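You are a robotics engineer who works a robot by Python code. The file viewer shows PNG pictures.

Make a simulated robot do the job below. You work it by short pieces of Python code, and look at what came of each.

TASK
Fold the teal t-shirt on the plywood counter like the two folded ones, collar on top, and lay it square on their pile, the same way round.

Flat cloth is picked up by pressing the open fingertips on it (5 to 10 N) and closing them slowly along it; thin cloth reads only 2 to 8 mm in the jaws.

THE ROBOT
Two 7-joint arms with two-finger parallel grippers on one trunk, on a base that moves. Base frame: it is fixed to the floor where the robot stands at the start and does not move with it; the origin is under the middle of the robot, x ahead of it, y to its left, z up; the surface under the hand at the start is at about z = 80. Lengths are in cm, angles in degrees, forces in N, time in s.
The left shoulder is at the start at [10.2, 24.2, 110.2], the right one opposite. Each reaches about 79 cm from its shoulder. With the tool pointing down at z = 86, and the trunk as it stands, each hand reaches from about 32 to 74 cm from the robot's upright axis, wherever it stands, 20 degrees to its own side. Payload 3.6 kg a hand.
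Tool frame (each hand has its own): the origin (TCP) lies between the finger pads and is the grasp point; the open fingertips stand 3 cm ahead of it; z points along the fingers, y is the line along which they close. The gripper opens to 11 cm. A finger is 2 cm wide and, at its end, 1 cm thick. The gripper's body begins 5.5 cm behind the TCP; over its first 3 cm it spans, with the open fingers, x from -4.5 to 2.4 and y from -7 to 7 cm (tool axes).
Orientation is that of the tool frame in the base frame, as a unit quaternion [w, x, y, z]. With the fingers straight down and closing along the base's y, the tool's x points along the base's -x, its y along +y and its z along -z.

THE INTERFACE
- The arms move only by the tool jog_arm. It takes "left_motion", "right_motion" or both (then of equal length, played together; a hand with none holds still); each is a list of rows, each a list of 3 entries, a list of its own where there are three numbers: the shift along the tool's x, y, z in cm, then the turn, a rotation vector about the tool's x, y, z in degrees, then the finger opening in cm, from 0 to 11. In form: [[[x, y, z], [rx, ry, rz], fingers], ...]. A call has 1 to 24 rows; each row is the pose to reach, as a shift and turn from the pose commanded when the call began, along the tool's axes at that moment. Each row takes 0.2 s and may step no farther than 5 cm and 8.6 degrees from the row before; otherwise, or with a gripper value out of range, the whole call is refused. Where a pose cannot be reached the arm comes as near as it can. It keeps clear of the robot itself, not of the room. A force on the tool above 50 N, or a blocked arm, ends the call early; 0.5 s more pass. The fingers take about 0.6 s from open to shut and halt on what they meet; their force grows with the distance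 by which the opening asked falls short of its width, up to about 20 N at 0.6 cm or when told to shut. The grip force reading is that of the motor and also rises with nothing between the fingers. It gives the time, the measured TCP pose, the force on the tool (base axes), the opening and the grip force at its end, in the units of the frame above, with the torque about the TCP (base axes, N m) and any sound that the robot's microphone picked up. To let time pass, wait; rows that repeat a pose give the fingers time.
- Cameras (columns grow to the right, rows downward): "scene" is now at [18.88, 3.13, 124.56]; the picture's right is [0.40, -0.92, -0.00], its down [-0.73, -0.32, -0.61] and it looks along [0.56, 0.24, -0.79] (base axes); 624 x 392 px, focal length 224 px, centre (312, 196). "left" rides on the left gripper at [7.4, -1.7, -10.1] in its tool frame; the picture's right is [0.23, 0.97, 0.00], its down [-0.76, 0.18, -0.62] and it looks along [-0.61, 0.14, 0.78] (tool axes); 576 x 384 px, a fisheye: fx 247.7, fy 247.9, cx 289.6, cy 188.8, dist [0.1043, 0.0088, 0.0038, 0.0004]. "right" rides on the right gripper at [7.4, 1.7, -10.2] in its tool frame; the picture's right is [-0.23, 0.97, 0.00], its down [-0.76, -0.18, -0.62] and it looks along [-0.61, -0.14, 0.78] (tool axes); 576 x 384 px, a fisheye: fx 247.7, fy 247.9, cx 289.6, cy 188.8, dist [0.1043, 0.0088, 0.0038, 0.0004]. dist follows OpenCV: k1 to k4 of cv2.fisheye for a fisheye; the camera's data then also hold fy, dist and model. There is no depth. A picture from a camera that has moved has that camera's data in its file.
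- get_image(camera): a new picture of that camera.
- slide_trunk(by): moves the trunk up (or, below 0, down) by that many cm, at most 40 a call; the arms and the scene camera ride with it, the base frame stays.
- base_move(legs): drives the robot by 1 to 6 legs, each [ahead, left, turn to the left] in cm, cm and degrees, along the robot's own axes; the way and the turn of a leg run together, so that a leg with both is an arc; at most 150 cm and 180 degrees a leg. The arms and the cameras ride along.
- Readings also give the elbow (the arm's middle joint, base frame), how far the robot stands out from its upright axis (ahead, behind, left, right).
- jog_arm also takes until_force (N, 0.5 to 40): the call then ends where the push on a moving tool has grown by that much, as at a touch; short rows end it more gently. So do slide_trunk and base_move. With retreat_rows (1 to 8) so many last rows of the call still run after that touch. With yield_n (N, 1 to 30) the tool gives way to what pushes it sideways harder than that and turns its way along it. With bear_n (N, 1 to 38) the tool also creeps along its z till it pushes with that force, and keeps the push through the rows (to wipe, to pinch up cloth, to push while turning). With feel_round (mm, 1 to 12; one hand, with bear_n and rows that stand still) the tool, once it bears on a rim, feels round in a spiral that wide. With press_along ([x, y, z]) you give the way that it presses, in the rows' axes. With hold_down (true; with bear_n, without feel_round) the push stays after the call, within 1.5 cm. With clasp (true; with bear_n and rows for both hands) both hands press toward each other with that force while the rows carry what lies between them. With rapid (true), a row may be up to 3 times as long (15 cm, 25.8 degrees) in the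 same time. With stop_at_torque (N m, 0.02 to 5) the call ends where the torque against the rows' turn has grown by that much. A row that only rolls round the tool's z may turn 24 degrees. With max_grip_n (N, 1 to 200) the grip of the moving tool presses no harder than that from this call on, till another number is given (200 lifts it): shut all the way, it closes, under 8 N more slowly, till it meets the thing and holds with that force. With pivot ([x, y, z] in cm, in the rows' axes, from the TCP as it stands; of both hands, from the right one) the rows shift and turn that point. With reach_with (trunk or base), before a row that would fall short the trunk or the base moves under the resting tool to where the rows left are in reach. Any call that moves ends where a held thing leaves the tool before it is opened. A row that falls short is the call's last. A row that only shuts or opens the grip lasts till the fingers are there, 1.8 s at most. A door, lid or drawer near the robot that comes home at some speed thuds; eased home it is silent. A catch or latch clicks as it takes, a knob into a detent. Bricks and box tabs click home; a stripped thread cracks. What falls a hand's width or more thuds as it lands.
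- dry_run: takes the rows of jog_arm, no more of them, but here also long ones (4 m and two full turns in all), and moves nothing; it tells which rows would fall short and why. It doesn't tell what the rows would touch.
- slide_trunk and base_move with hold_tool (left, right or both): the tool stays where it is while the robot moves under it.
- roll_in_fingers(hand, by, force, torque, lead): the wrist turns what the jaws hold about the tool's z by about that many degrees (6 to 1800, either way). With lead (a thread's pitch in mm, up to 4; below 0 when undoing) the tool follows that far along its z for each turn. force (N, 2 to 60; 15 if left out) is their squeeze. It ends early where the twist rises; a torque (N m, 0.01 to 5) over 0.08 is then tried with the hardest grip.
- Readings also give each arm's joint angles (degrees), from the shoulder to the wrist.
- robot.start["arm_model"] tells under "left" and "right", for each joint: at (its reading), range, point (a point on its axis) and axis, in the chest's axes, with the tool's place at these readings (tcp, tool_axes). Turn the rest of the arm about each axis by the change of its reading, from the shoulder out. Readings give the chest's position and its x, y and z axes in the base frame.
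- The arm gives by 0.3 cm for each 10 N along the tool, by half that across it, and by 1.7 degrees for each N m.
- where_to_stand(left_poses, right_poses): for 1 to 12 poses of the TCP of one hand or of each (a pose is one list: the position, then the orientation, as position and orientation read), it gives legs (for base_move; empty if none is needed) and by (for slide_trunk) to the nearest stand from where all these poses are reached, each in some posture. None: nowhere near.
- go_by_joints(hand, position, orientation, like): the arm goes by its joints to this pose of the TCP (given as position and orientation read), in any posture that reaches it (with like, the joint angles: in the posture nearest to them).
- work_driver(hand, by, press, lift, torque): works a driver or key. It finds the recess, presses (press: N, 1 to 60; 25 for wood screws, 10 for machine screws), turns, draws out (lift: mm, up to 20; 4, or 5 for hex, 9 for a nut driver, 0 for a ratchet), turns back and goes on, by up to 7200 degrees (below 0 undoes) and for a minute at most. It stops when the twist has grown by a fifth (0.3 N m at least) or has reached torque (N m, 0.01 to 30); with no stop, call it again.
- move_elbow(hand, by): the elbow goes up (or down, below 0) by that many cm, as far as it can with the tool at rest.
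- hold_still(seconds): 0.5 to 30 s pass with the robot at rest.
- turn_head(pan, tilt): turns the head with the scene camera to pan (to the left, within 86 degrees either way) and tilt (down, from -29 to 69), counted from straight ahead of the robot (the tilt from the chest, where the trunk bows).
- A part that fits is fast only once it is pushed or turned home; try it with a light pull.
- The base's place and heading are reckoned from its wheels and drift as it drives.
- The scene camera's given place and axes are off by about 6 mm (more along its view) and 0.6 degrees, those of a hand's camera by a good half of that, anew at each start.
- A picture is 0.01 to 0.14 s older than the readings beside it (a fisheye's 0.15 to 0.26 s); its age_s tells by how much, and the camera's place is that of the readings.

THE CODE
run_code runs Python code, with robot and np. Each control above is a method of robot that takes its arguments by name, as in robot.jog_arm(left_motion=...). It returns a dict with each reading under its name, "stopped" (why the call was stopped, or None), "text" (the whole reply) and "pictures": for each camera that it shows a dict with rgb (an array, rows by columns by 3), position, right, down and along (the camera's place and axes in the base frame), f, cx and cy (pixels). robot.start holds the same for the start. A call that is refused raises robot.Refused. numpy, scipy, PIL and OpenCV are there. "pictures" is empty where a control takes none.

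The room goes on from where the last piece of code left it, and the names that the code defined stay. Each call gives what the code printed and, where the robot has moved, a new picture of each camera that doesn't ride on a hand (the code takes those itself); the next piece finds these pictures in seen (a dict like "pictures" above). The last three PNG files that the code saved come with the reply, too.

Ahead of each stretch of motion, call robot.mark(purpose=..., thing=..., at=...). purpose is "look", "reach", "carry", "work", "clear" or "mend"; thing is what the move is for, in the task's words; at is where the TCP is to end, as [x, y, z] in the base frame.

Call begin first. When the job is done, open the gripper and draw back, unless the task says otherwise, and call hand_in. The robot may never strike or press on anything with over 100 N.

Request:
begin()

```text
The code runs in /workdir/runs/start0.
t: 0.0
left_position: [37.78, 26.17, 107.03]
left_orientation: [-0.004, 0.002, 1.0, -0.003]
left_force: [0.0, 0.0, 0.0]
left_torque: [0.0, 0.0, 0.0]
left_opening: 11.0
left_gripper_force: 0.2
left_joint angles: [160.6, 59.6, -122.2, 127.3, 158.3, -109.7, 94.8]
left_elbow: [21.2, 49.8, 124.39]
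right_position: [40.96, -4.97, 112.77]
right_orientation: [0.001, 0.0, 1.0, 0.005]
right_force: [0.0, 0.0, 0.0]
right_torque: [0.0, 0.0, 0.0]
right_opening: 11.0
right_gripper_force: 0.0
right_joint angles: [139.9, 21.9, -91.8, 102.7, -92.0, 114.5, -136.3]
right_elbow: [34.29, -33.09, 128.09]
trunk travel left (down, up): [-21.9, 54.4]
robot x, y, heading: [0.15, -0.12, -0.1]
stands out: [47.0, 28.0, 57.0, 38.0]
chest position: [8.3, 0.02, 110.61]
chest axes: [[0.9733, 0.0, -0.2295], [0.0, 1.0, -0.0001], [0.2295, 0.0001, 0.9733]]
head pan, tilt: [23.5, 52.3]
at 0 s; pictures: scene
```

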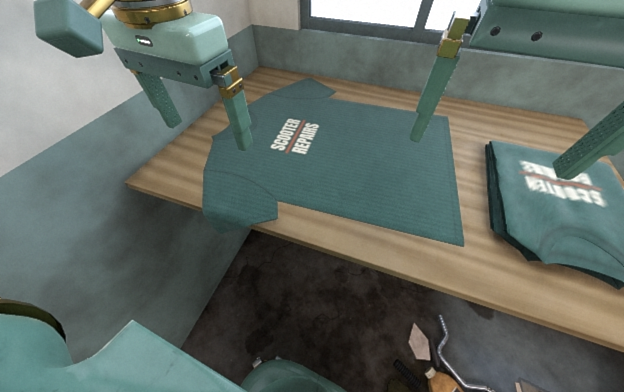

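```python
from PIL import Image
import json
print(robot.start.keys())
print(robot.start['arm_model'])
P={}
for c in ['scene','left','right']:
    r=robot.get_image(camera=c)
    p=r['pictures'][c]; P[c]=p
    print(c,{k:v for k,v in p.items() if k!='rgb'})
    im=Image.fromarray(p['rgb']); im.resize((im.width*2,im.height*2),Image.LANCZOS).save(f'{c}.png')
```

```text
dict_keys(['stopped', 'text', 't', 'left_position', 'left_orientation', 'left_force', 'left_torque', 'left_opening', 'left_gripper_force', 'left_joint angles', 'left_elbow', 'right_position', 'right_orientation', 'right_force', 'right_torque', 'right_opening', 'right_gripper_force', 'right_joint angles', 'right_elbow', 'trunk travel left (down, up)', 'robot x, y, heading', 'stands out', 'chest position', 'chest axes', 'head pan, tilt', 'pictures', 'arm_model'])
{'left': {'at': [160.57, 59.65, -122.18, 127.26, 158.25, -109.66, 94.83], 'range': [[-66.0, 170.0], [-23.0, 147.0], [-147.0, 147.0], [2.0, 144.0], [-164.0, 164.0], [-164.0, 164.0], [-172.0, 172.0]], 'point': [[1.93, 17.36, 0.02], [1.93, 24.16, 0.02], [3.5, 32.24, 4.48], [9.34, 49.83, 16.39], [15.57, 43.13, 19.49], [25.2, 26.23, 21.82], [26.43, 26.21, 16.46]], 'axis': [[0.0, -1.0, -0.0001], [-0.9432, -0.0001, 0.3322], [-0.1678, -0.8629, -0.4767], [0.6457, 0.2692, -0.7146], [-0.4913, 0.8628, -0.1189], [-0.9526, 0.0778, 0.2941], [-0.2238, 0.0044, 0.9746]], 'slides': [False, False, False, False, False, False, False], 'tcp': [29.45, 26.15, 3.3], 'tool_axes': [[-0.9746, 0.0031, -0.2238], [0.004, 1.0, -0.0035], [0.2238, -0.0044, -0.9746]]}, 'right': {'at': [139.94, 21.94, -91.79, 102.75, -92.04, 114.5, -136.32], 'range': [[-66.0, 170.0], [-23.0, 147.0], [-147.0, 147.0], [2.0, 144.0], [-164.0, 164.0], [-164.0, 164.0], [-172.0, 172.0]], 'point': [[1.93, -17.38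, 0.01], [1.93, -24.18, 0.01], [7.52, -27.68, 6.66], [21.32, -33.14, 22.95], [24.35, -24.51, 26.09], [26.81, -5.19, 28.1], [28.08, -5.13, 22.75]], 'axis': [[0.0, -1.0, -0.0001], [0.7657, 0.0001, -0.6432], [0.5966, -0.3737, 0.7102], [-0.7579, 0.0288, 0.6518], [0.1259, 0.9867, 0.1027], [-0.4676, 0.631, -0.619], [0.2317, 0.0101, -0.9727]], 'slides': [False, False, False, False, False, False, False], 'tcp': [31.21, -4.99, 9.62], 'tool_axes': [[-0.9728, -0.0004, -0.2317], [-0.0028, 1.0, 0.0098], [0.2317, 0.0101, -0.9727]]}}
scene {'position': array([ 18.88,   3.13, 124.56]), 'right': array([ 3.983e-01, -9.173e-01, -1.000e-04]), 'down': array([-0.7259, -0.3151, -0.6113]), 'along': array([ 0.5607,  0.2436, -0.7914]), 'f': 224.2, 'cx': 312.0, 'cy': 196.0, 'age_s': 0.045}
left {'position': array([ 30.46,  24.44, 117.2 ]), 'right': array([-0.2239,  0.9746, -0.0026]), 'down': array([0.7667, 0.1778, 0.6169]), 'along': array([ 0.6017,  0.1362, -0.7871]), 'f': 247.7, 'cx': 289.6, 'cy': 188.8, 'fy': 247.9, 'dist': array([0.1043, 0.0088, 0.0038, 0.0004]), 'model': 'fisheye', 'age_s': 0.172}
right {'position': array([ 33.5 ,  -3.34, 122.99]), 'right': array([0.227 , 0.9738, 0.0103]), 'down': array([ 0.761, -0.184,  0.622]), 'along': array([ 0.6077, -0.1334, -0.7829]), 'f': 247.7, 'cx': 289.6, 'cy': 188.8, 'fy': 247.9, 'dist': array([0.1043, 0.0088, 0.0038, 0.0004]), 'model': 'fisheye', 'age_s': 0.229}
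at 0 s; pictures: scene.png, left.png, right.png
```

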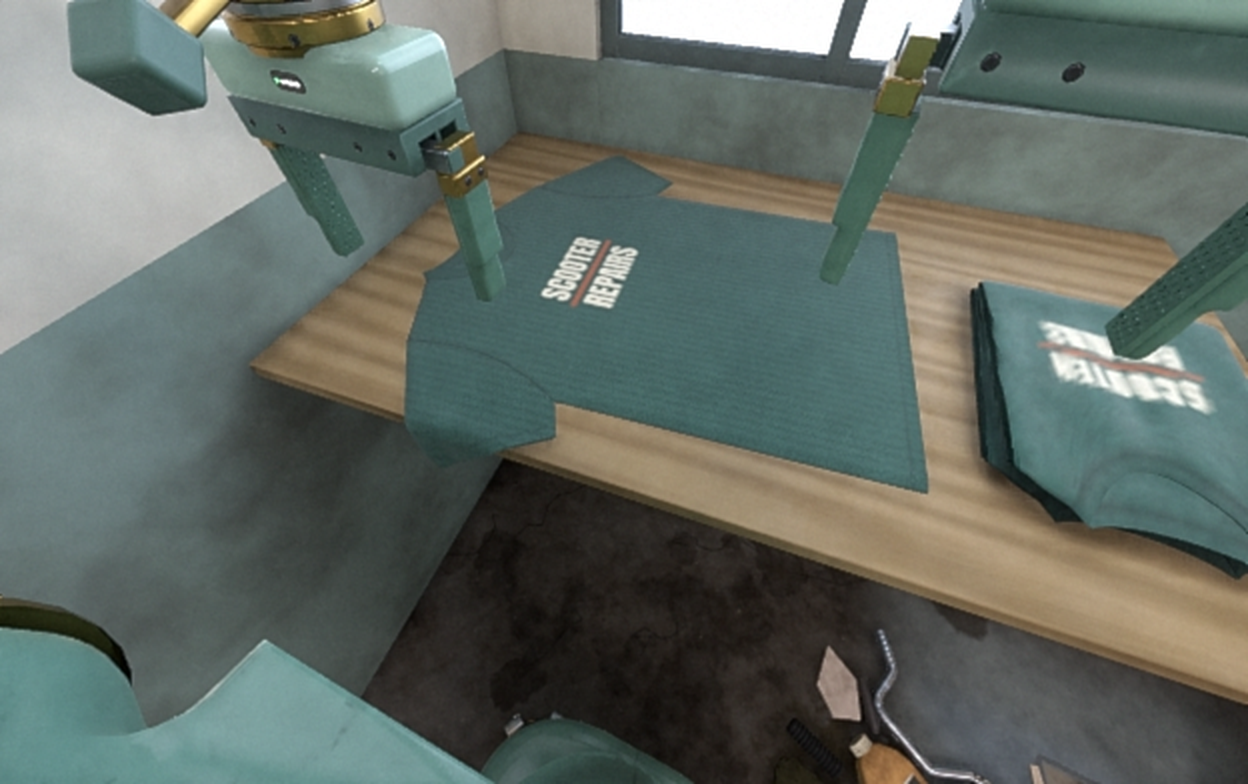

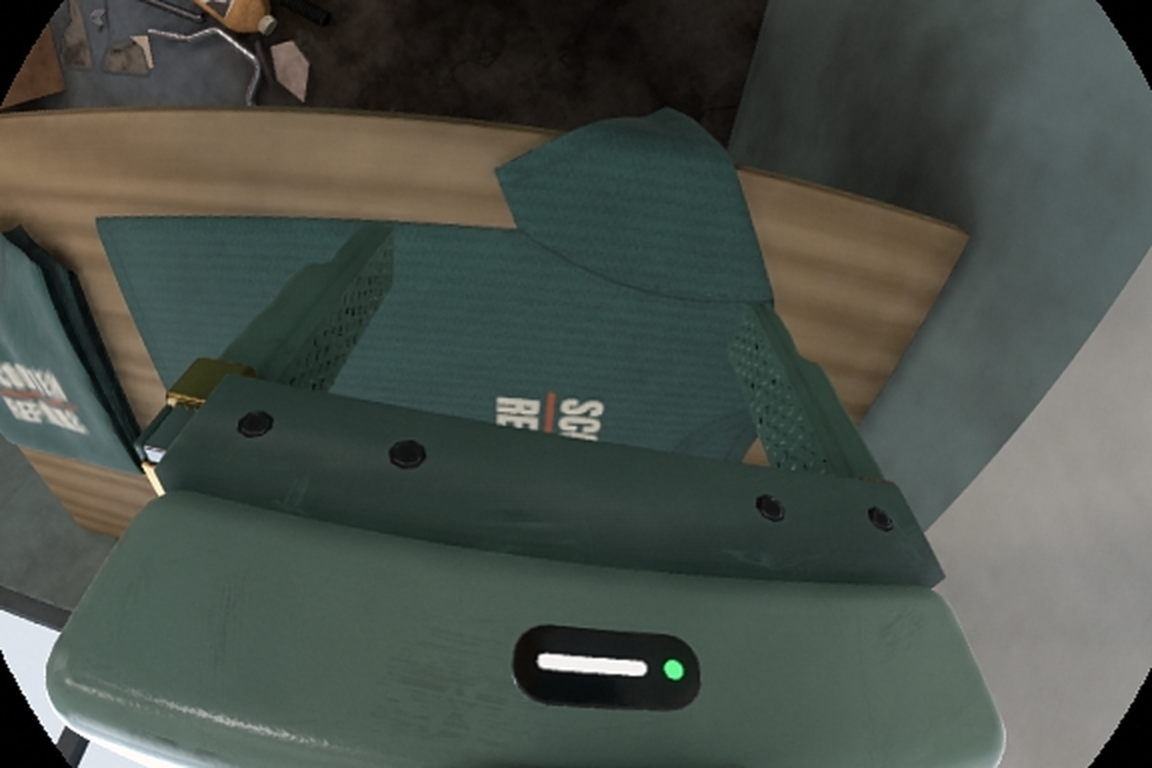

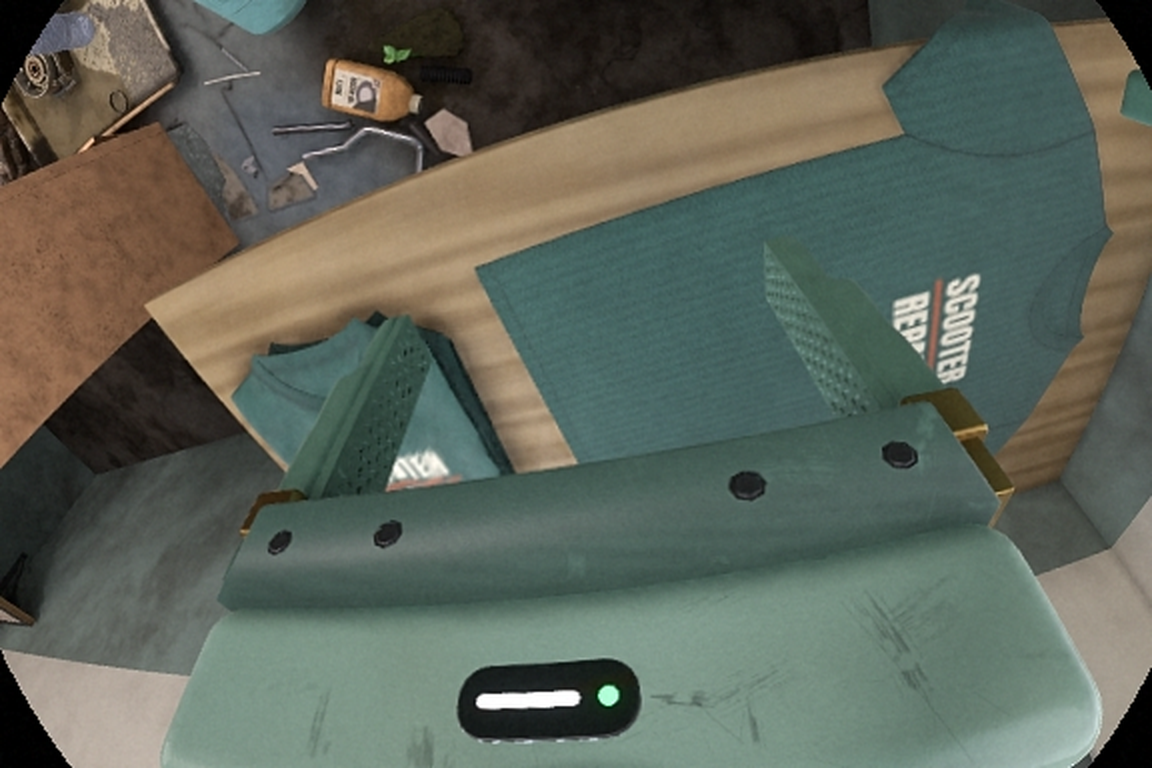

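```python
import cv2
from PIL import ImageDraw
def ray(p,u,v):
    if p.get('model')=='fisheye':
        K=np.array([[p['f'],0,p['cx']],[0,p['fy'],p['cy']],[0,0,1.]])
        xd=(u-p['cx'])/p['f']; yd=(v-p['cy'])/p['fy']; td=np.hypot(xd,yd); k=p['dist']; t=td
        for _ in range(30):
            t-= (t*(1+k[0]*t**2+k[1]*t**4+k[2]*t**6+k[3]*t**8)-td)/(1+3*k[0]*t**2+5*k[1]*t**4+7*k[2]*t**6+9*k[3]*t**8)
        d=np.array([np.sin(t)*xd/td,np.sin(t)*yd/td,np.cos(t)])
    else:
        d=np.array([(u-p['cx'])/p['f'],(v-p['cy'])/p['f'],1.])
    w=d[0]*np.array(p['right'])+d[1]*np.array(p['down'])+d[2]*np.array(p['along'])
    return w/np.linalg.norm(w)
def onz(p,u,v,z):
    d=ray(p,u,v); o=np.array(p['position']); return o+d*(z-o[2])/d[2]
def proj(p,X):
    X=np.asarray(X,float)-np.array(p['position'])
    x=X@np.array(p['right']); y=X@np.array(p['down']); z=X@np.array(p['along'])
    if p.get('model')=='fisheye':
        r=np.hypot(x,y)+1e-9; t=np.arctan2(r,z); k=p['dist']
        td=t*(1+k[0]*t**2+k[1]*t**4+k[2]*t**6+k[3]*t**8)
        return np.stack([p['cx']+p['f']*td*x/r,p['cy']+p['fy']*td*y/r],-1)
    z=np.where(z>1e-3,z,1e-3)
    return np.stack([p['cx']+p['f']*x/z,p['cy']+p['f']*y/z],-1)
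def tri(obs):
    A=np.zeros((3,3));b=np.zeros(3)
    for p,u,v in obs:
        d=ray(p,u,v);M=np.eye(3)-np.outer(d,d);A+=M;b+=M@np.array(p['position'])
    X=np.linalg.solve(A,b)
    return X,[np.round(proj(p,X)-[u,v],1) for p,u,v in obs]
def ortho(p,z,xr=(25,115),yr=(-65,85),s=9,name=None,grid=10,gain=1.0):
    xs=np.arange(xr[1],xr[0],-1/s); ys=np.arange(yr[1],yr[0],-1/s)
    Y,X=np.meshgrid(ys,xs); uv=proj(p,np.stack([X,Y,np.full_like(X,z)],-1)).astype(np.float32)
    im=cv2.remap(p['rgb'],uv[...,0]-0.5*0,uv[...,1],cv2.INTER_CUBIC)
    im=np.clip(im.astype(float)*gain,0,255).astype(np.uint8)
    im=Image.fromarray(im); d=ImageDraw.Draw(im,'RGBA')
    if grid:
        for x in range(int(np.ceil(xr[0]/grid))*grid,int(xr[1])+1,grid):
            d.line([(0,(xr[1]-x)*s),(im.width,(xr[1]-x)*s)],fill=(255,255,0,70)); d.text((2,(xr[1]-x)*s),str(x),fill=(255,255,0,255))
        for y in range(int(np.ceil(yr[0]/grid))*grid,int(yr[1])+1,grid):
            d.line([((yr[1]-y)*s,0),((yr[1]-y)*s,im.height)],fill=(255,255,0,70)); d.text(((yr[1]-y)*s+2,2),str(y),fill=(255,255,0,255))
    if name: im.save(name)
    return im
for nm,o in {'hem near':[(P['scene'],927/2,492/2),(P['left'],96/2,217/2),(P['right'],475/2,267/2)],
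 'armpit':[(P['scene'],555/2,403/2),(P['left'],517/2,229/2),(P['right'],905/2,134/2)],
 'cuff':[(P['scene'],555/2,437/2),(P['left'],495/2,169/2),(P['right'],883/2,90/2)],
 'table corner':[(P['scene'],250/2,366/2),(P['left'],969/2,236/2)]}.items():
    print(nm,tri(o))
ortho(P['scene'],80,name='o1.png');ortho(P['left'],80,name='o2.png');ortho(P['right'],80,name='o3.png')
```

```text
hem near (array([ 50.70319156, -17.61148139,  80.39037312]), [array([-2.6, -1. ]), array([-0.1,  2.2]), array([-3.1, -1.8])])
armpit (array([45.21371748, 23.13456546, 81.44008334]), [array([ 1.7, -1.6]), array([1.6, 2.1]), array([-0.9, -4.4])])
cuff (array([41.0830109 , 20.83106393, 81.39063004]), [array([ 2. , -1.8]), array([1.8, 2.9]), array([-1. , -5.5])])
table corner (array([34.42036117, 59.34583756, 82.60252159]), [array([ 4.1, -0.5]), array([ 4.5, -1.9])])
at 0 s; pictures: o1.png, o2.png, o3.png
```

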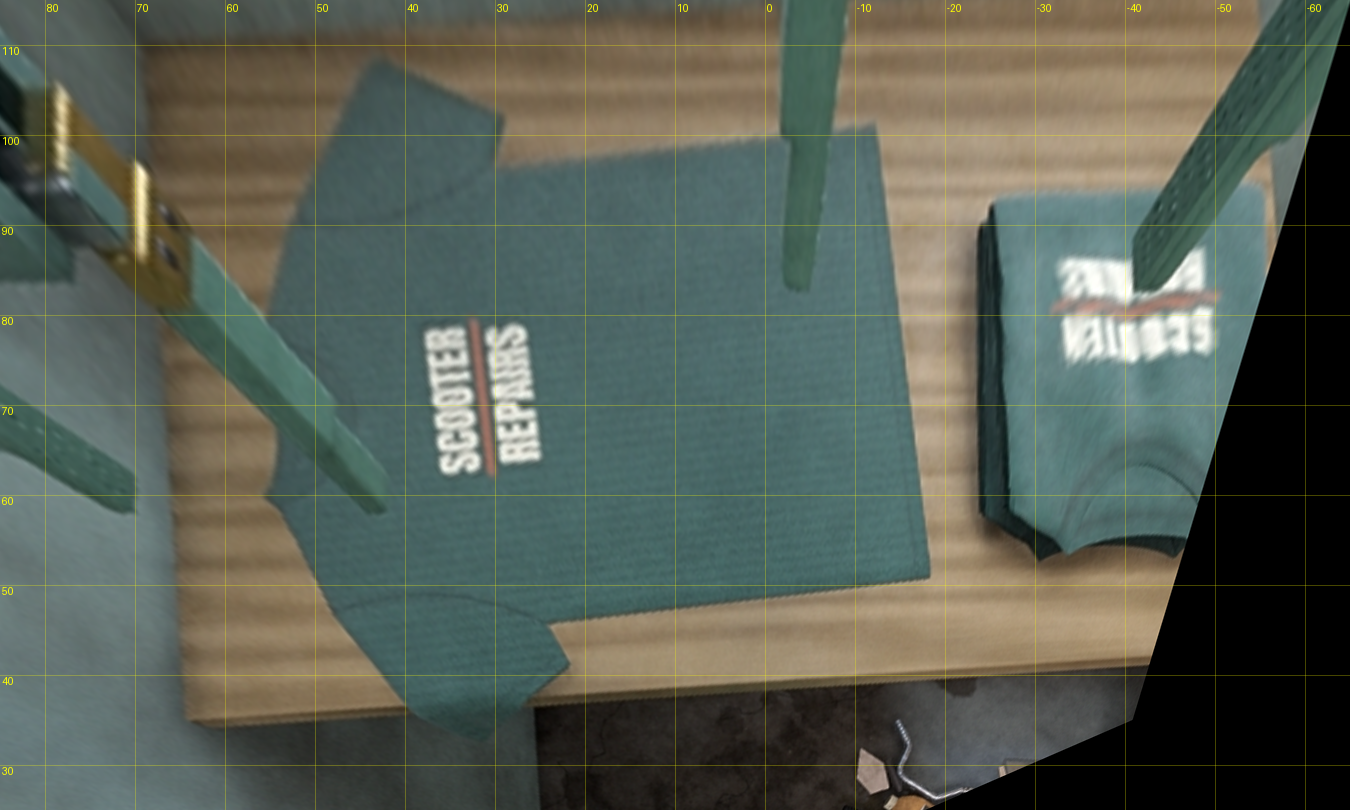

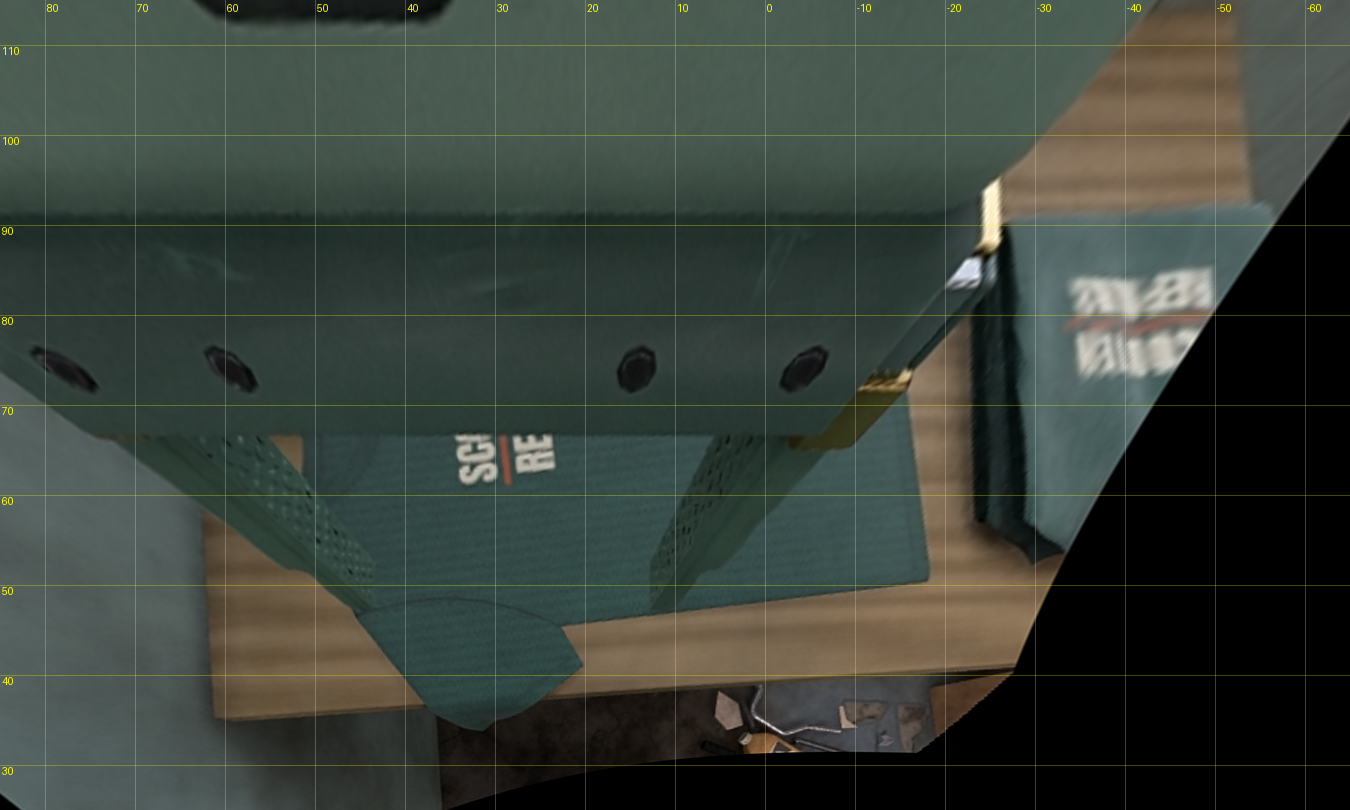

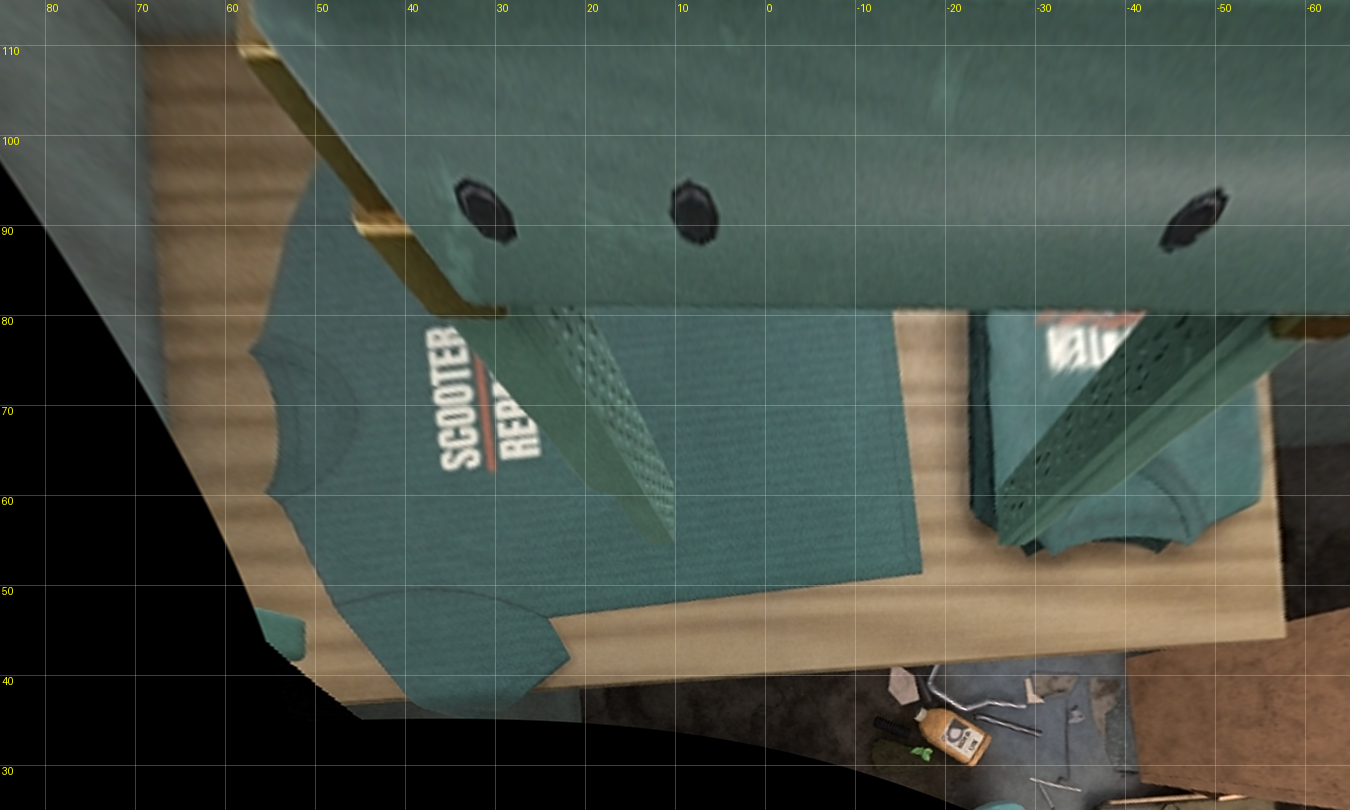

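```python
def crop(p,box,k,name,gain=1.0):
    im=Image.fromarray(np.clip(p['rgb']*gain,0,255).astype(np.uint8)).crop(box); im=im.resize((im.width*k,im.height*k),Image.BICUBIC); im.save(name); return im
crop(P['scene'],(470,130,624,300),6,'a.png',1.2)
a=ortho(P['scene'],84,xr=(45,95),yr=(-60,-15),s=14,grid=0).rotate(180)
b=ortho(P['left'],84,xr=(45,95),yr=(-60,-15),s=14,grid=0).rotate(180)
W=Image.new('RGB',(a.width*2,a.height));W.paste(a,(0,0));W.paste(b,(a.width,0));W.save('b.png')
crop(P['right'],(420,60,576,230),6,'c.png',1.5)
```

```text
at 0 s; pictures: a.png, b.png, c.png
```

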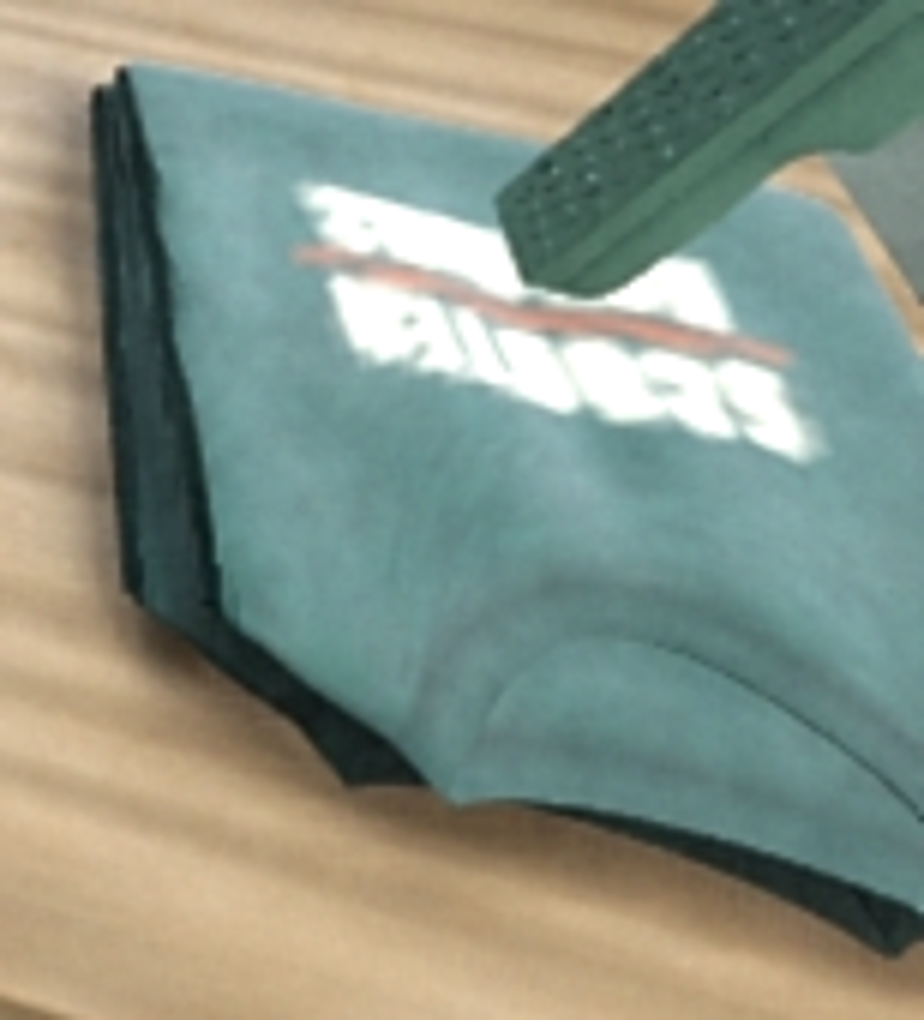

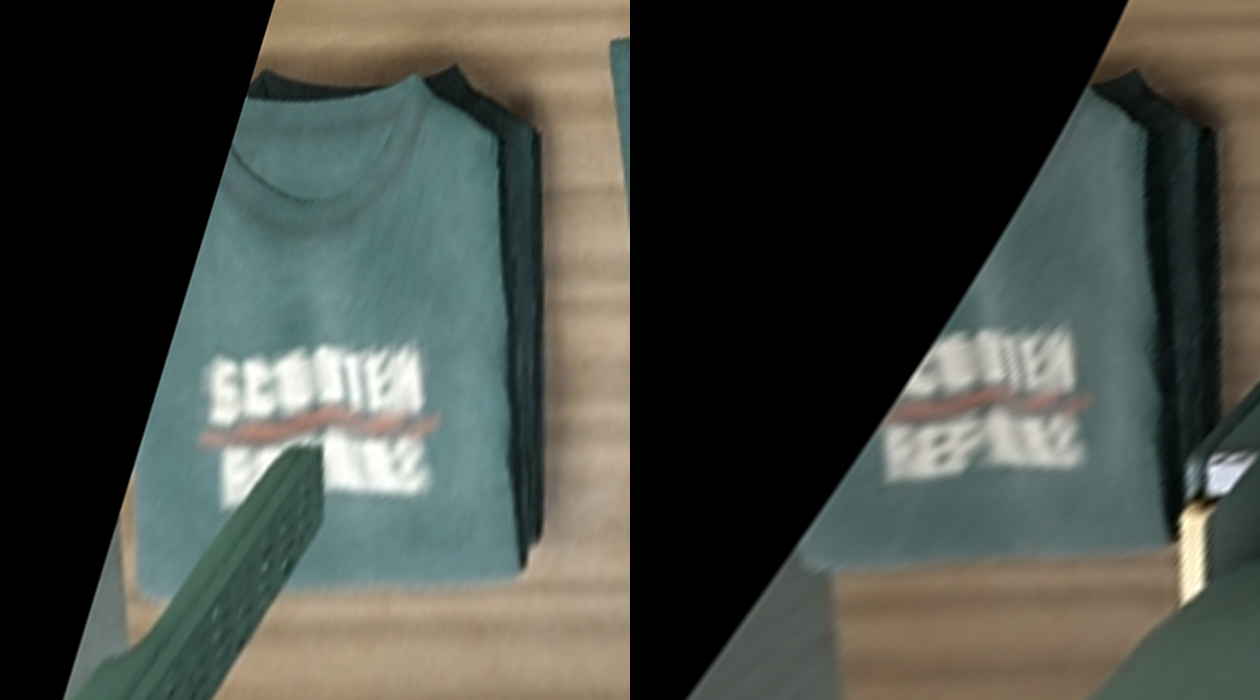

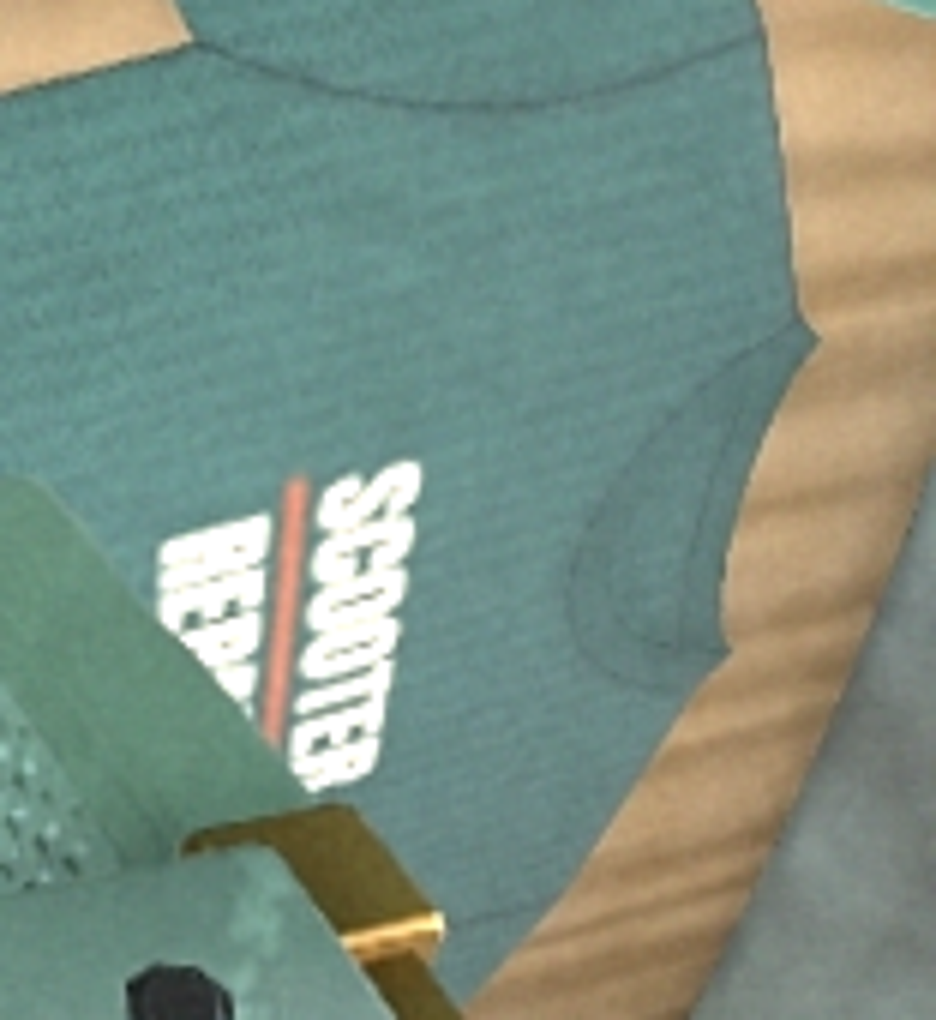

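```python
robot.mark(purpose='look',thing='pile of folded t-shirts',at=[40.96,-4.97,112.77])
r=robot.turn_head(pan=-25,tilt=55)
print(r['text'])
p=robot.get_image(camera='scene')['pictures']['scene']; P['scene2']=p
crop(p,(0,0,624,392),2,'a.png')
ortho(p,80,xr=(5,115),yr=(-75,65),s=8,name='b.png')
print(robot.dry_run(left_motion=[[[-17,24,22],[0,0,0],5]])['text'])
```

```text
t: 1.6
left_position: [37.77, 26.15, 107.06]
left_orientation: [-0.004, 0.002, 1.0, -0.003]
left_force: [0.0, -0.1, 0.0]
left_torque: [0.0, -0.01, 0.01]
left_opening: 11.0
left_gripper_force: 0.0
left_joint angles: [160.6, 59.6, -122.2, 127.2, 158.3, -109.7, 94.8]
left_elbow: [21.2, 49.8, 124.39]
right_position: [40.94, -4.99, 112.74]
right_orientation: [0.001, 0.0, 1.0, 0.005]
right_force: [-0.2, 0.0, -0.4]
right_torque: [0.01, -0.03, 0.0]
right_opening: 11.0
right_gripper_force: 0.1
right_joint angles: [139.9, 22.0, -91.8, 102.8, -92.0, 114.5, -136.3]
right_elbow: [34.32, -33.11, 128.01]
trunk travel left (down, up): [-21.9, 54.4]
robot x, y, heading: [0.15, -0.12, -0.1]
stands out: [47.0, 28.0, 57.0, 38.0]
chest position: [8.3, 0.02, 110.61]
chest axes: [[0.9733, 0.0, -0.2295], [0.0, 1.0, -0.0001], [0.2295, 0.0001, 0.9733]]
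head pan, tilt: [-25.1, 55.0]
every row is in reach
at 2 s; pictures: scene, a.png, b.png
```

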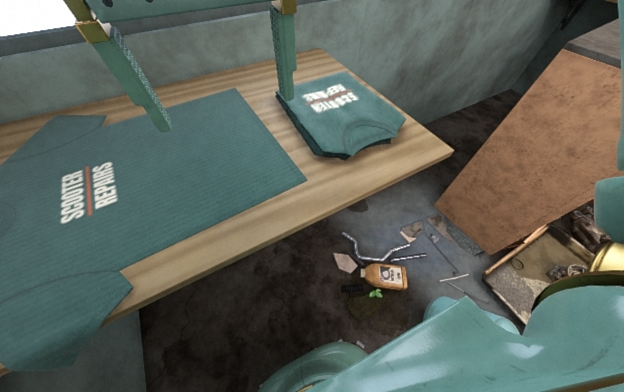

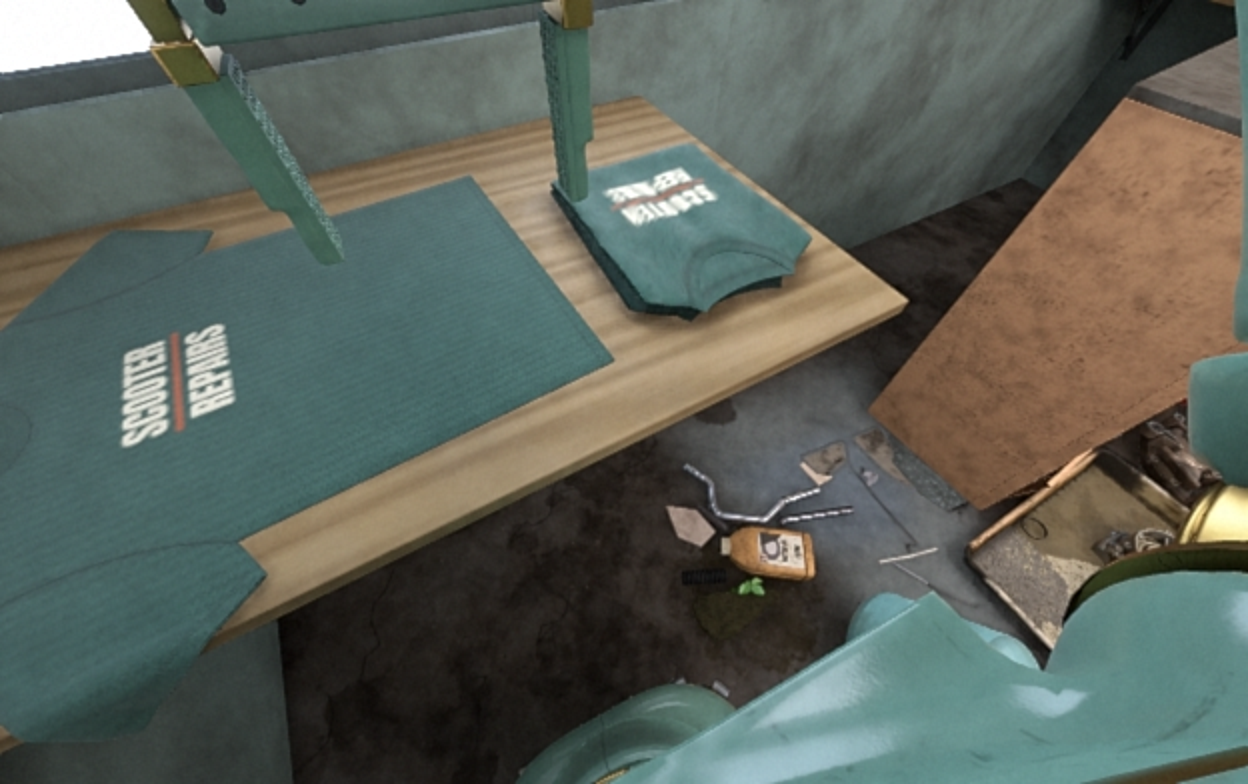

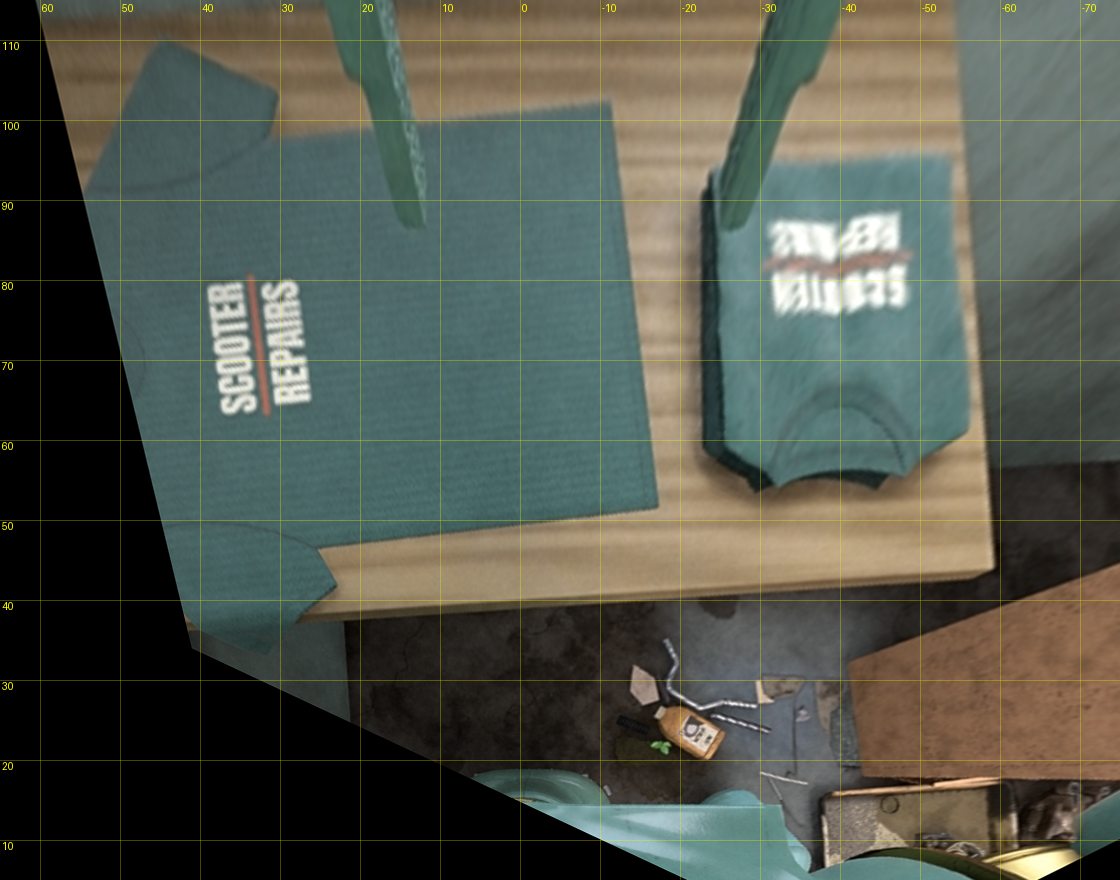

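```python
a=ortho(P['scene2'],1,xr=(-20,110),yr=(-110,70),s=6,gain=1.4,name='a.png')
b=ortho(P['scene'],1,xr=(-20,110),yr=(-110,70),s=6,gain=1.4,name='b.png')
c=ortho(P['right'],1,xr=(-20,110),yr=(-110,70),s=6,gain=1.4,name='c.png')
print({k:v for k,v in P['scene2'].items() if k!='rgb'})
q=[0,0,1,0]
for nm,L,R_ in [('pinch1',[[54,50,83]+q],[[62,-13,83]+q]),('lay',[[83,45,84]+q],[[85,-17,84]+q]),('pile',[[86,-24,88]+q],[[86,-48,88]+q]),('high',[[36,45,137]+q],[[36,-17,137]+q])]:
    r=robot.where_to_stand(left_poses=L,right_poses=R_); print(nm,r['text'])
```

```text
{'position': array([ 18.53,  -3.19, 124.19]), 'right': array([-4.235e-01, -9.059e-01,  3.000e-04]), 'down': array([-0.7423,  0.3468, -0.5734]), 'along': array([ 0.5193, -0.2431, -0.8193]), 'f': 224.2, 'cx': 312.0, 'cy': 196.0, 'age_s': 0.037}
pinch1 legs: [[7.5, 0.0, 0.0]]
by: 0.0
lay legs: [[30.0, 15.0, 0.0]]
by: 10.0
pile legs: [[60.0, -75.0, 0.0], [0.0, 0.0, 30.0]]
by: 0.0
high legs: []
by: 20.0
at 2 s; pictures: scene, a.png, b.png, c.png
```

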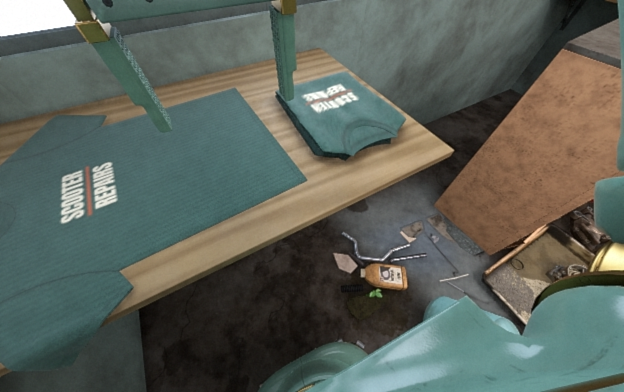

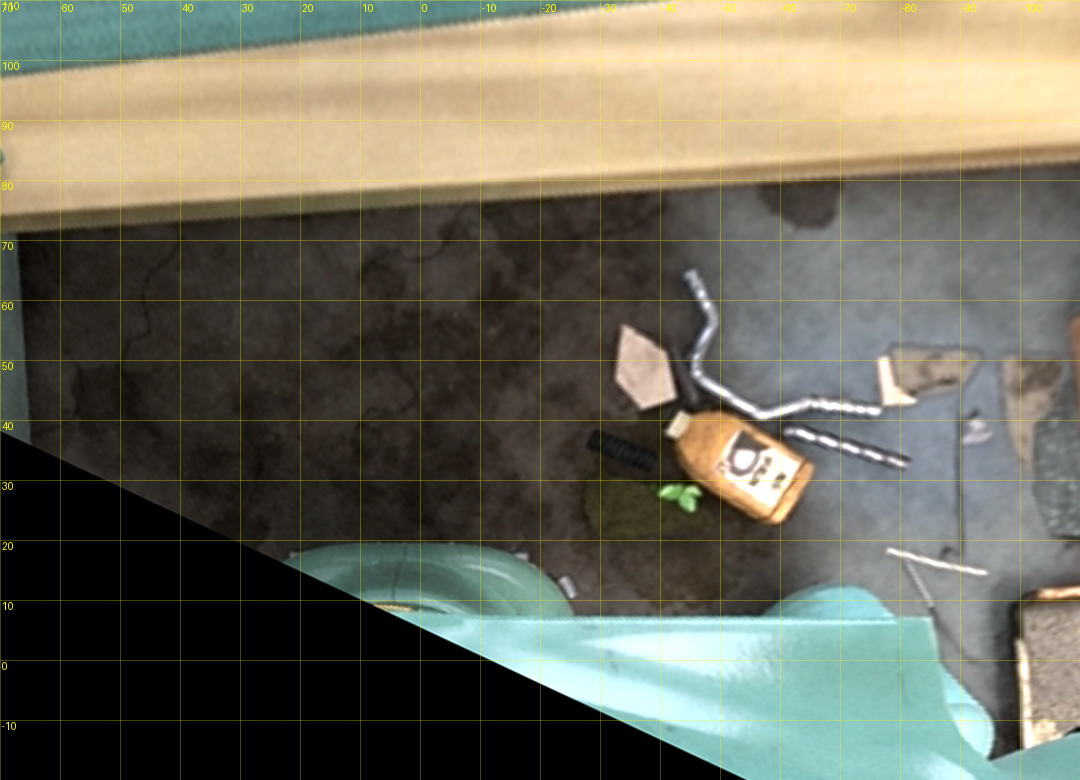

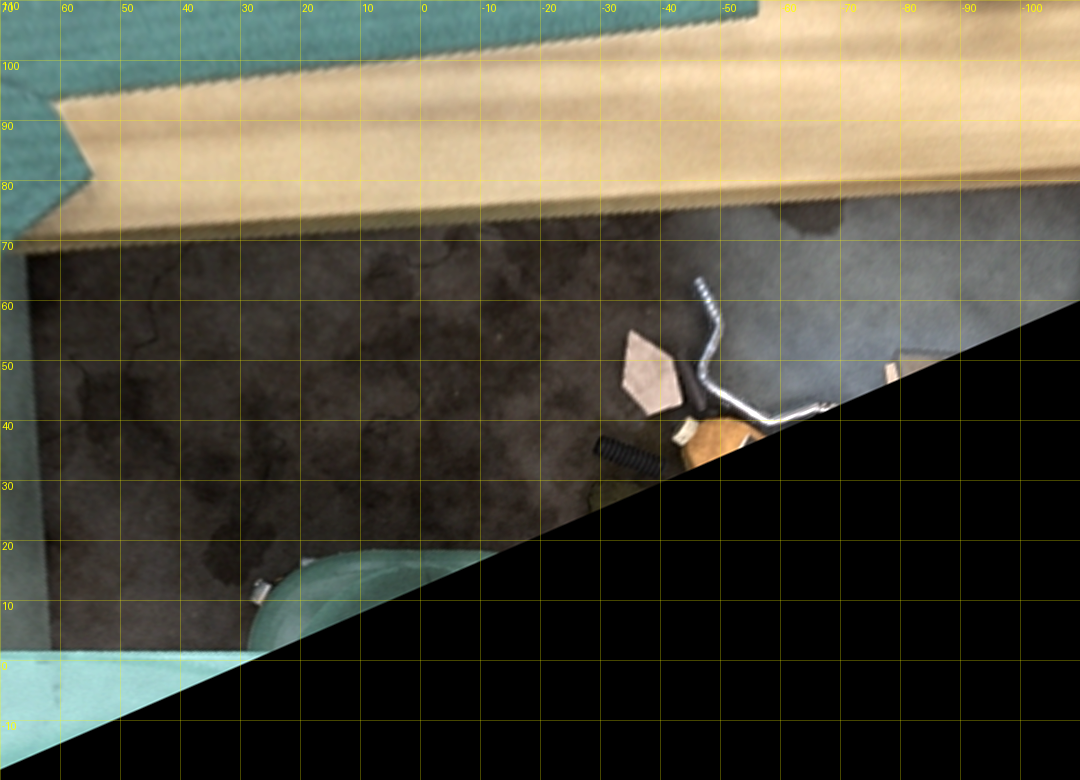

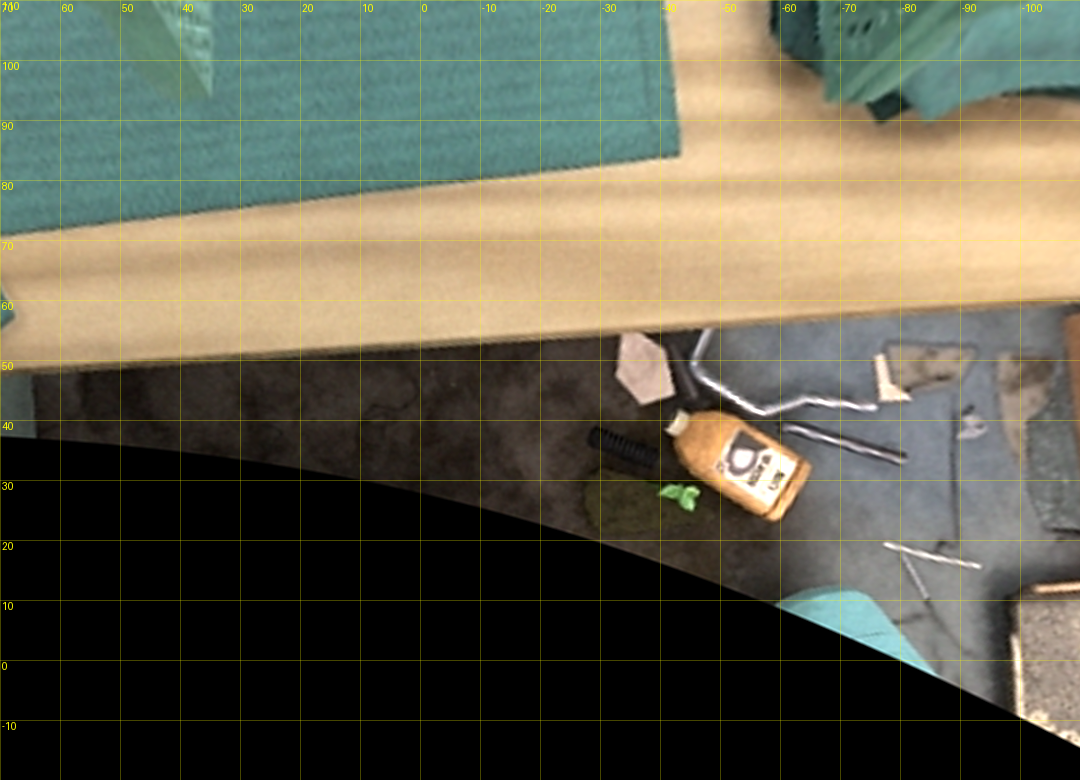

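```python
from scipy.spatial.transform import Rotation as Rot
def Rdown(yaw=0,tilt=0,tdir=0):
    # fingers down, closing along base y at yaw 0; tilt: fingers lean toward the azimuth tdir
    R0=np.array([[-1,0,0],[0,1,0],[0,0,-1.]])
    Rz=Rot.from_euler('z',yaw,degrees=True).as_matrix()
    ax=np.array([np.sin(np.radians(tdir)),-np.cos(np.radians(tdir)),0])
    return Rot.from_rotvec(ax*np.radians(tilt)).as_matrix()@Rz@R0
def quat(R):
    x,y,z,w=Rot.from_matrix(R).as_quat(); return [float(w),float(x),float(y),float(z)]
def q2R(q): return Rot.from_quat([q[1],q[2],q[3],q[0]]).as_matrix()
def pose(p,R): return [float(v) for v in p]+quat(R)
for x in (60,70,78,86):
  for t in (0,30,50):
    R=Rdown(0,t,0)
    r=robot.where_to_stand(left_poses=[pose([x,-25,88],R)],right_poses=[pose([x,-48,88],R)]); print(x,t,r['text'].replace('\n',' '))
for x in (70,78,86):
  for t in (0,30):
    R=Rdown(0,t,0)
    r=robot.where_to_stand(left_poses=[pose([x,45,84],R)],right_poses=[pose([x,-17,84],R)]); print('lay',x,t,r['text'].replace('\n',' '))
```

```text
60 0 legs: [[7.5, -15.0, 0.0], [0.0, 0.0, -15.0]] by: -10.0
60 30 legs: [[7.5, -7.5, 0.0], [0.0, 0.0, -15.0]] by: 0.0
60 50 legs: [[7.5, -7.5, 0.0]] by: -10.0
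70 0 legs: [[7.5, -22.5, 0.0], [0.0, 0.0, -15.0]] by: -20.0
70 30 legs: [[7.5, -15.0, 0.0], [0.0, 0.0, -15.0]] by: -10.0
70 50 legs: [[7.5, -15.0, 0.0], [0.0, 0.0, -15.0]] by: 0.0
78 0 legs: [[60.0, -75.0, 0.0], [0.0, 0.0, 30.0]] by: 0.0
78 30 legs: [[7.5, -15.0, 0.0], [0.0, 0.0, -15.0]] by: -20.0
78 50 legs: [[7.5, -15.0, 0.0], [0.0, 0.0, -15.0]] by: -10.0
86 0 legs: [[60.0, -75.0, 0.0], [0.0, 0.0, 30.0]] by: 0.0
86 30 legs: [[60.0, -75.0, 0.0], [0.0, 0.0, 30.0]] by: 0.0
86 50 legs: [[7.5, -22.5, 0.0], [0.0, 0.0, -15.0]] by: -20.0
lay 70 0 legs: [[15.0, 7.5, 0.0]] by: 0.0
lay 70 30 legs: [] by: -20.0
lay 78 0 legs: [[22.5, 7.5, 0.0]] by: 0.0
lay 78 30 legs: [[7.5, 7.5, 0.0]] by: -10.0
lay 86 0 legs: [[30.0, 15.0, 0.0]] by: 10.0
lay 86 30 legs: [[22.5, 7.5, 0.0]] by: 0.0
at 2 s; pictures: scene
```

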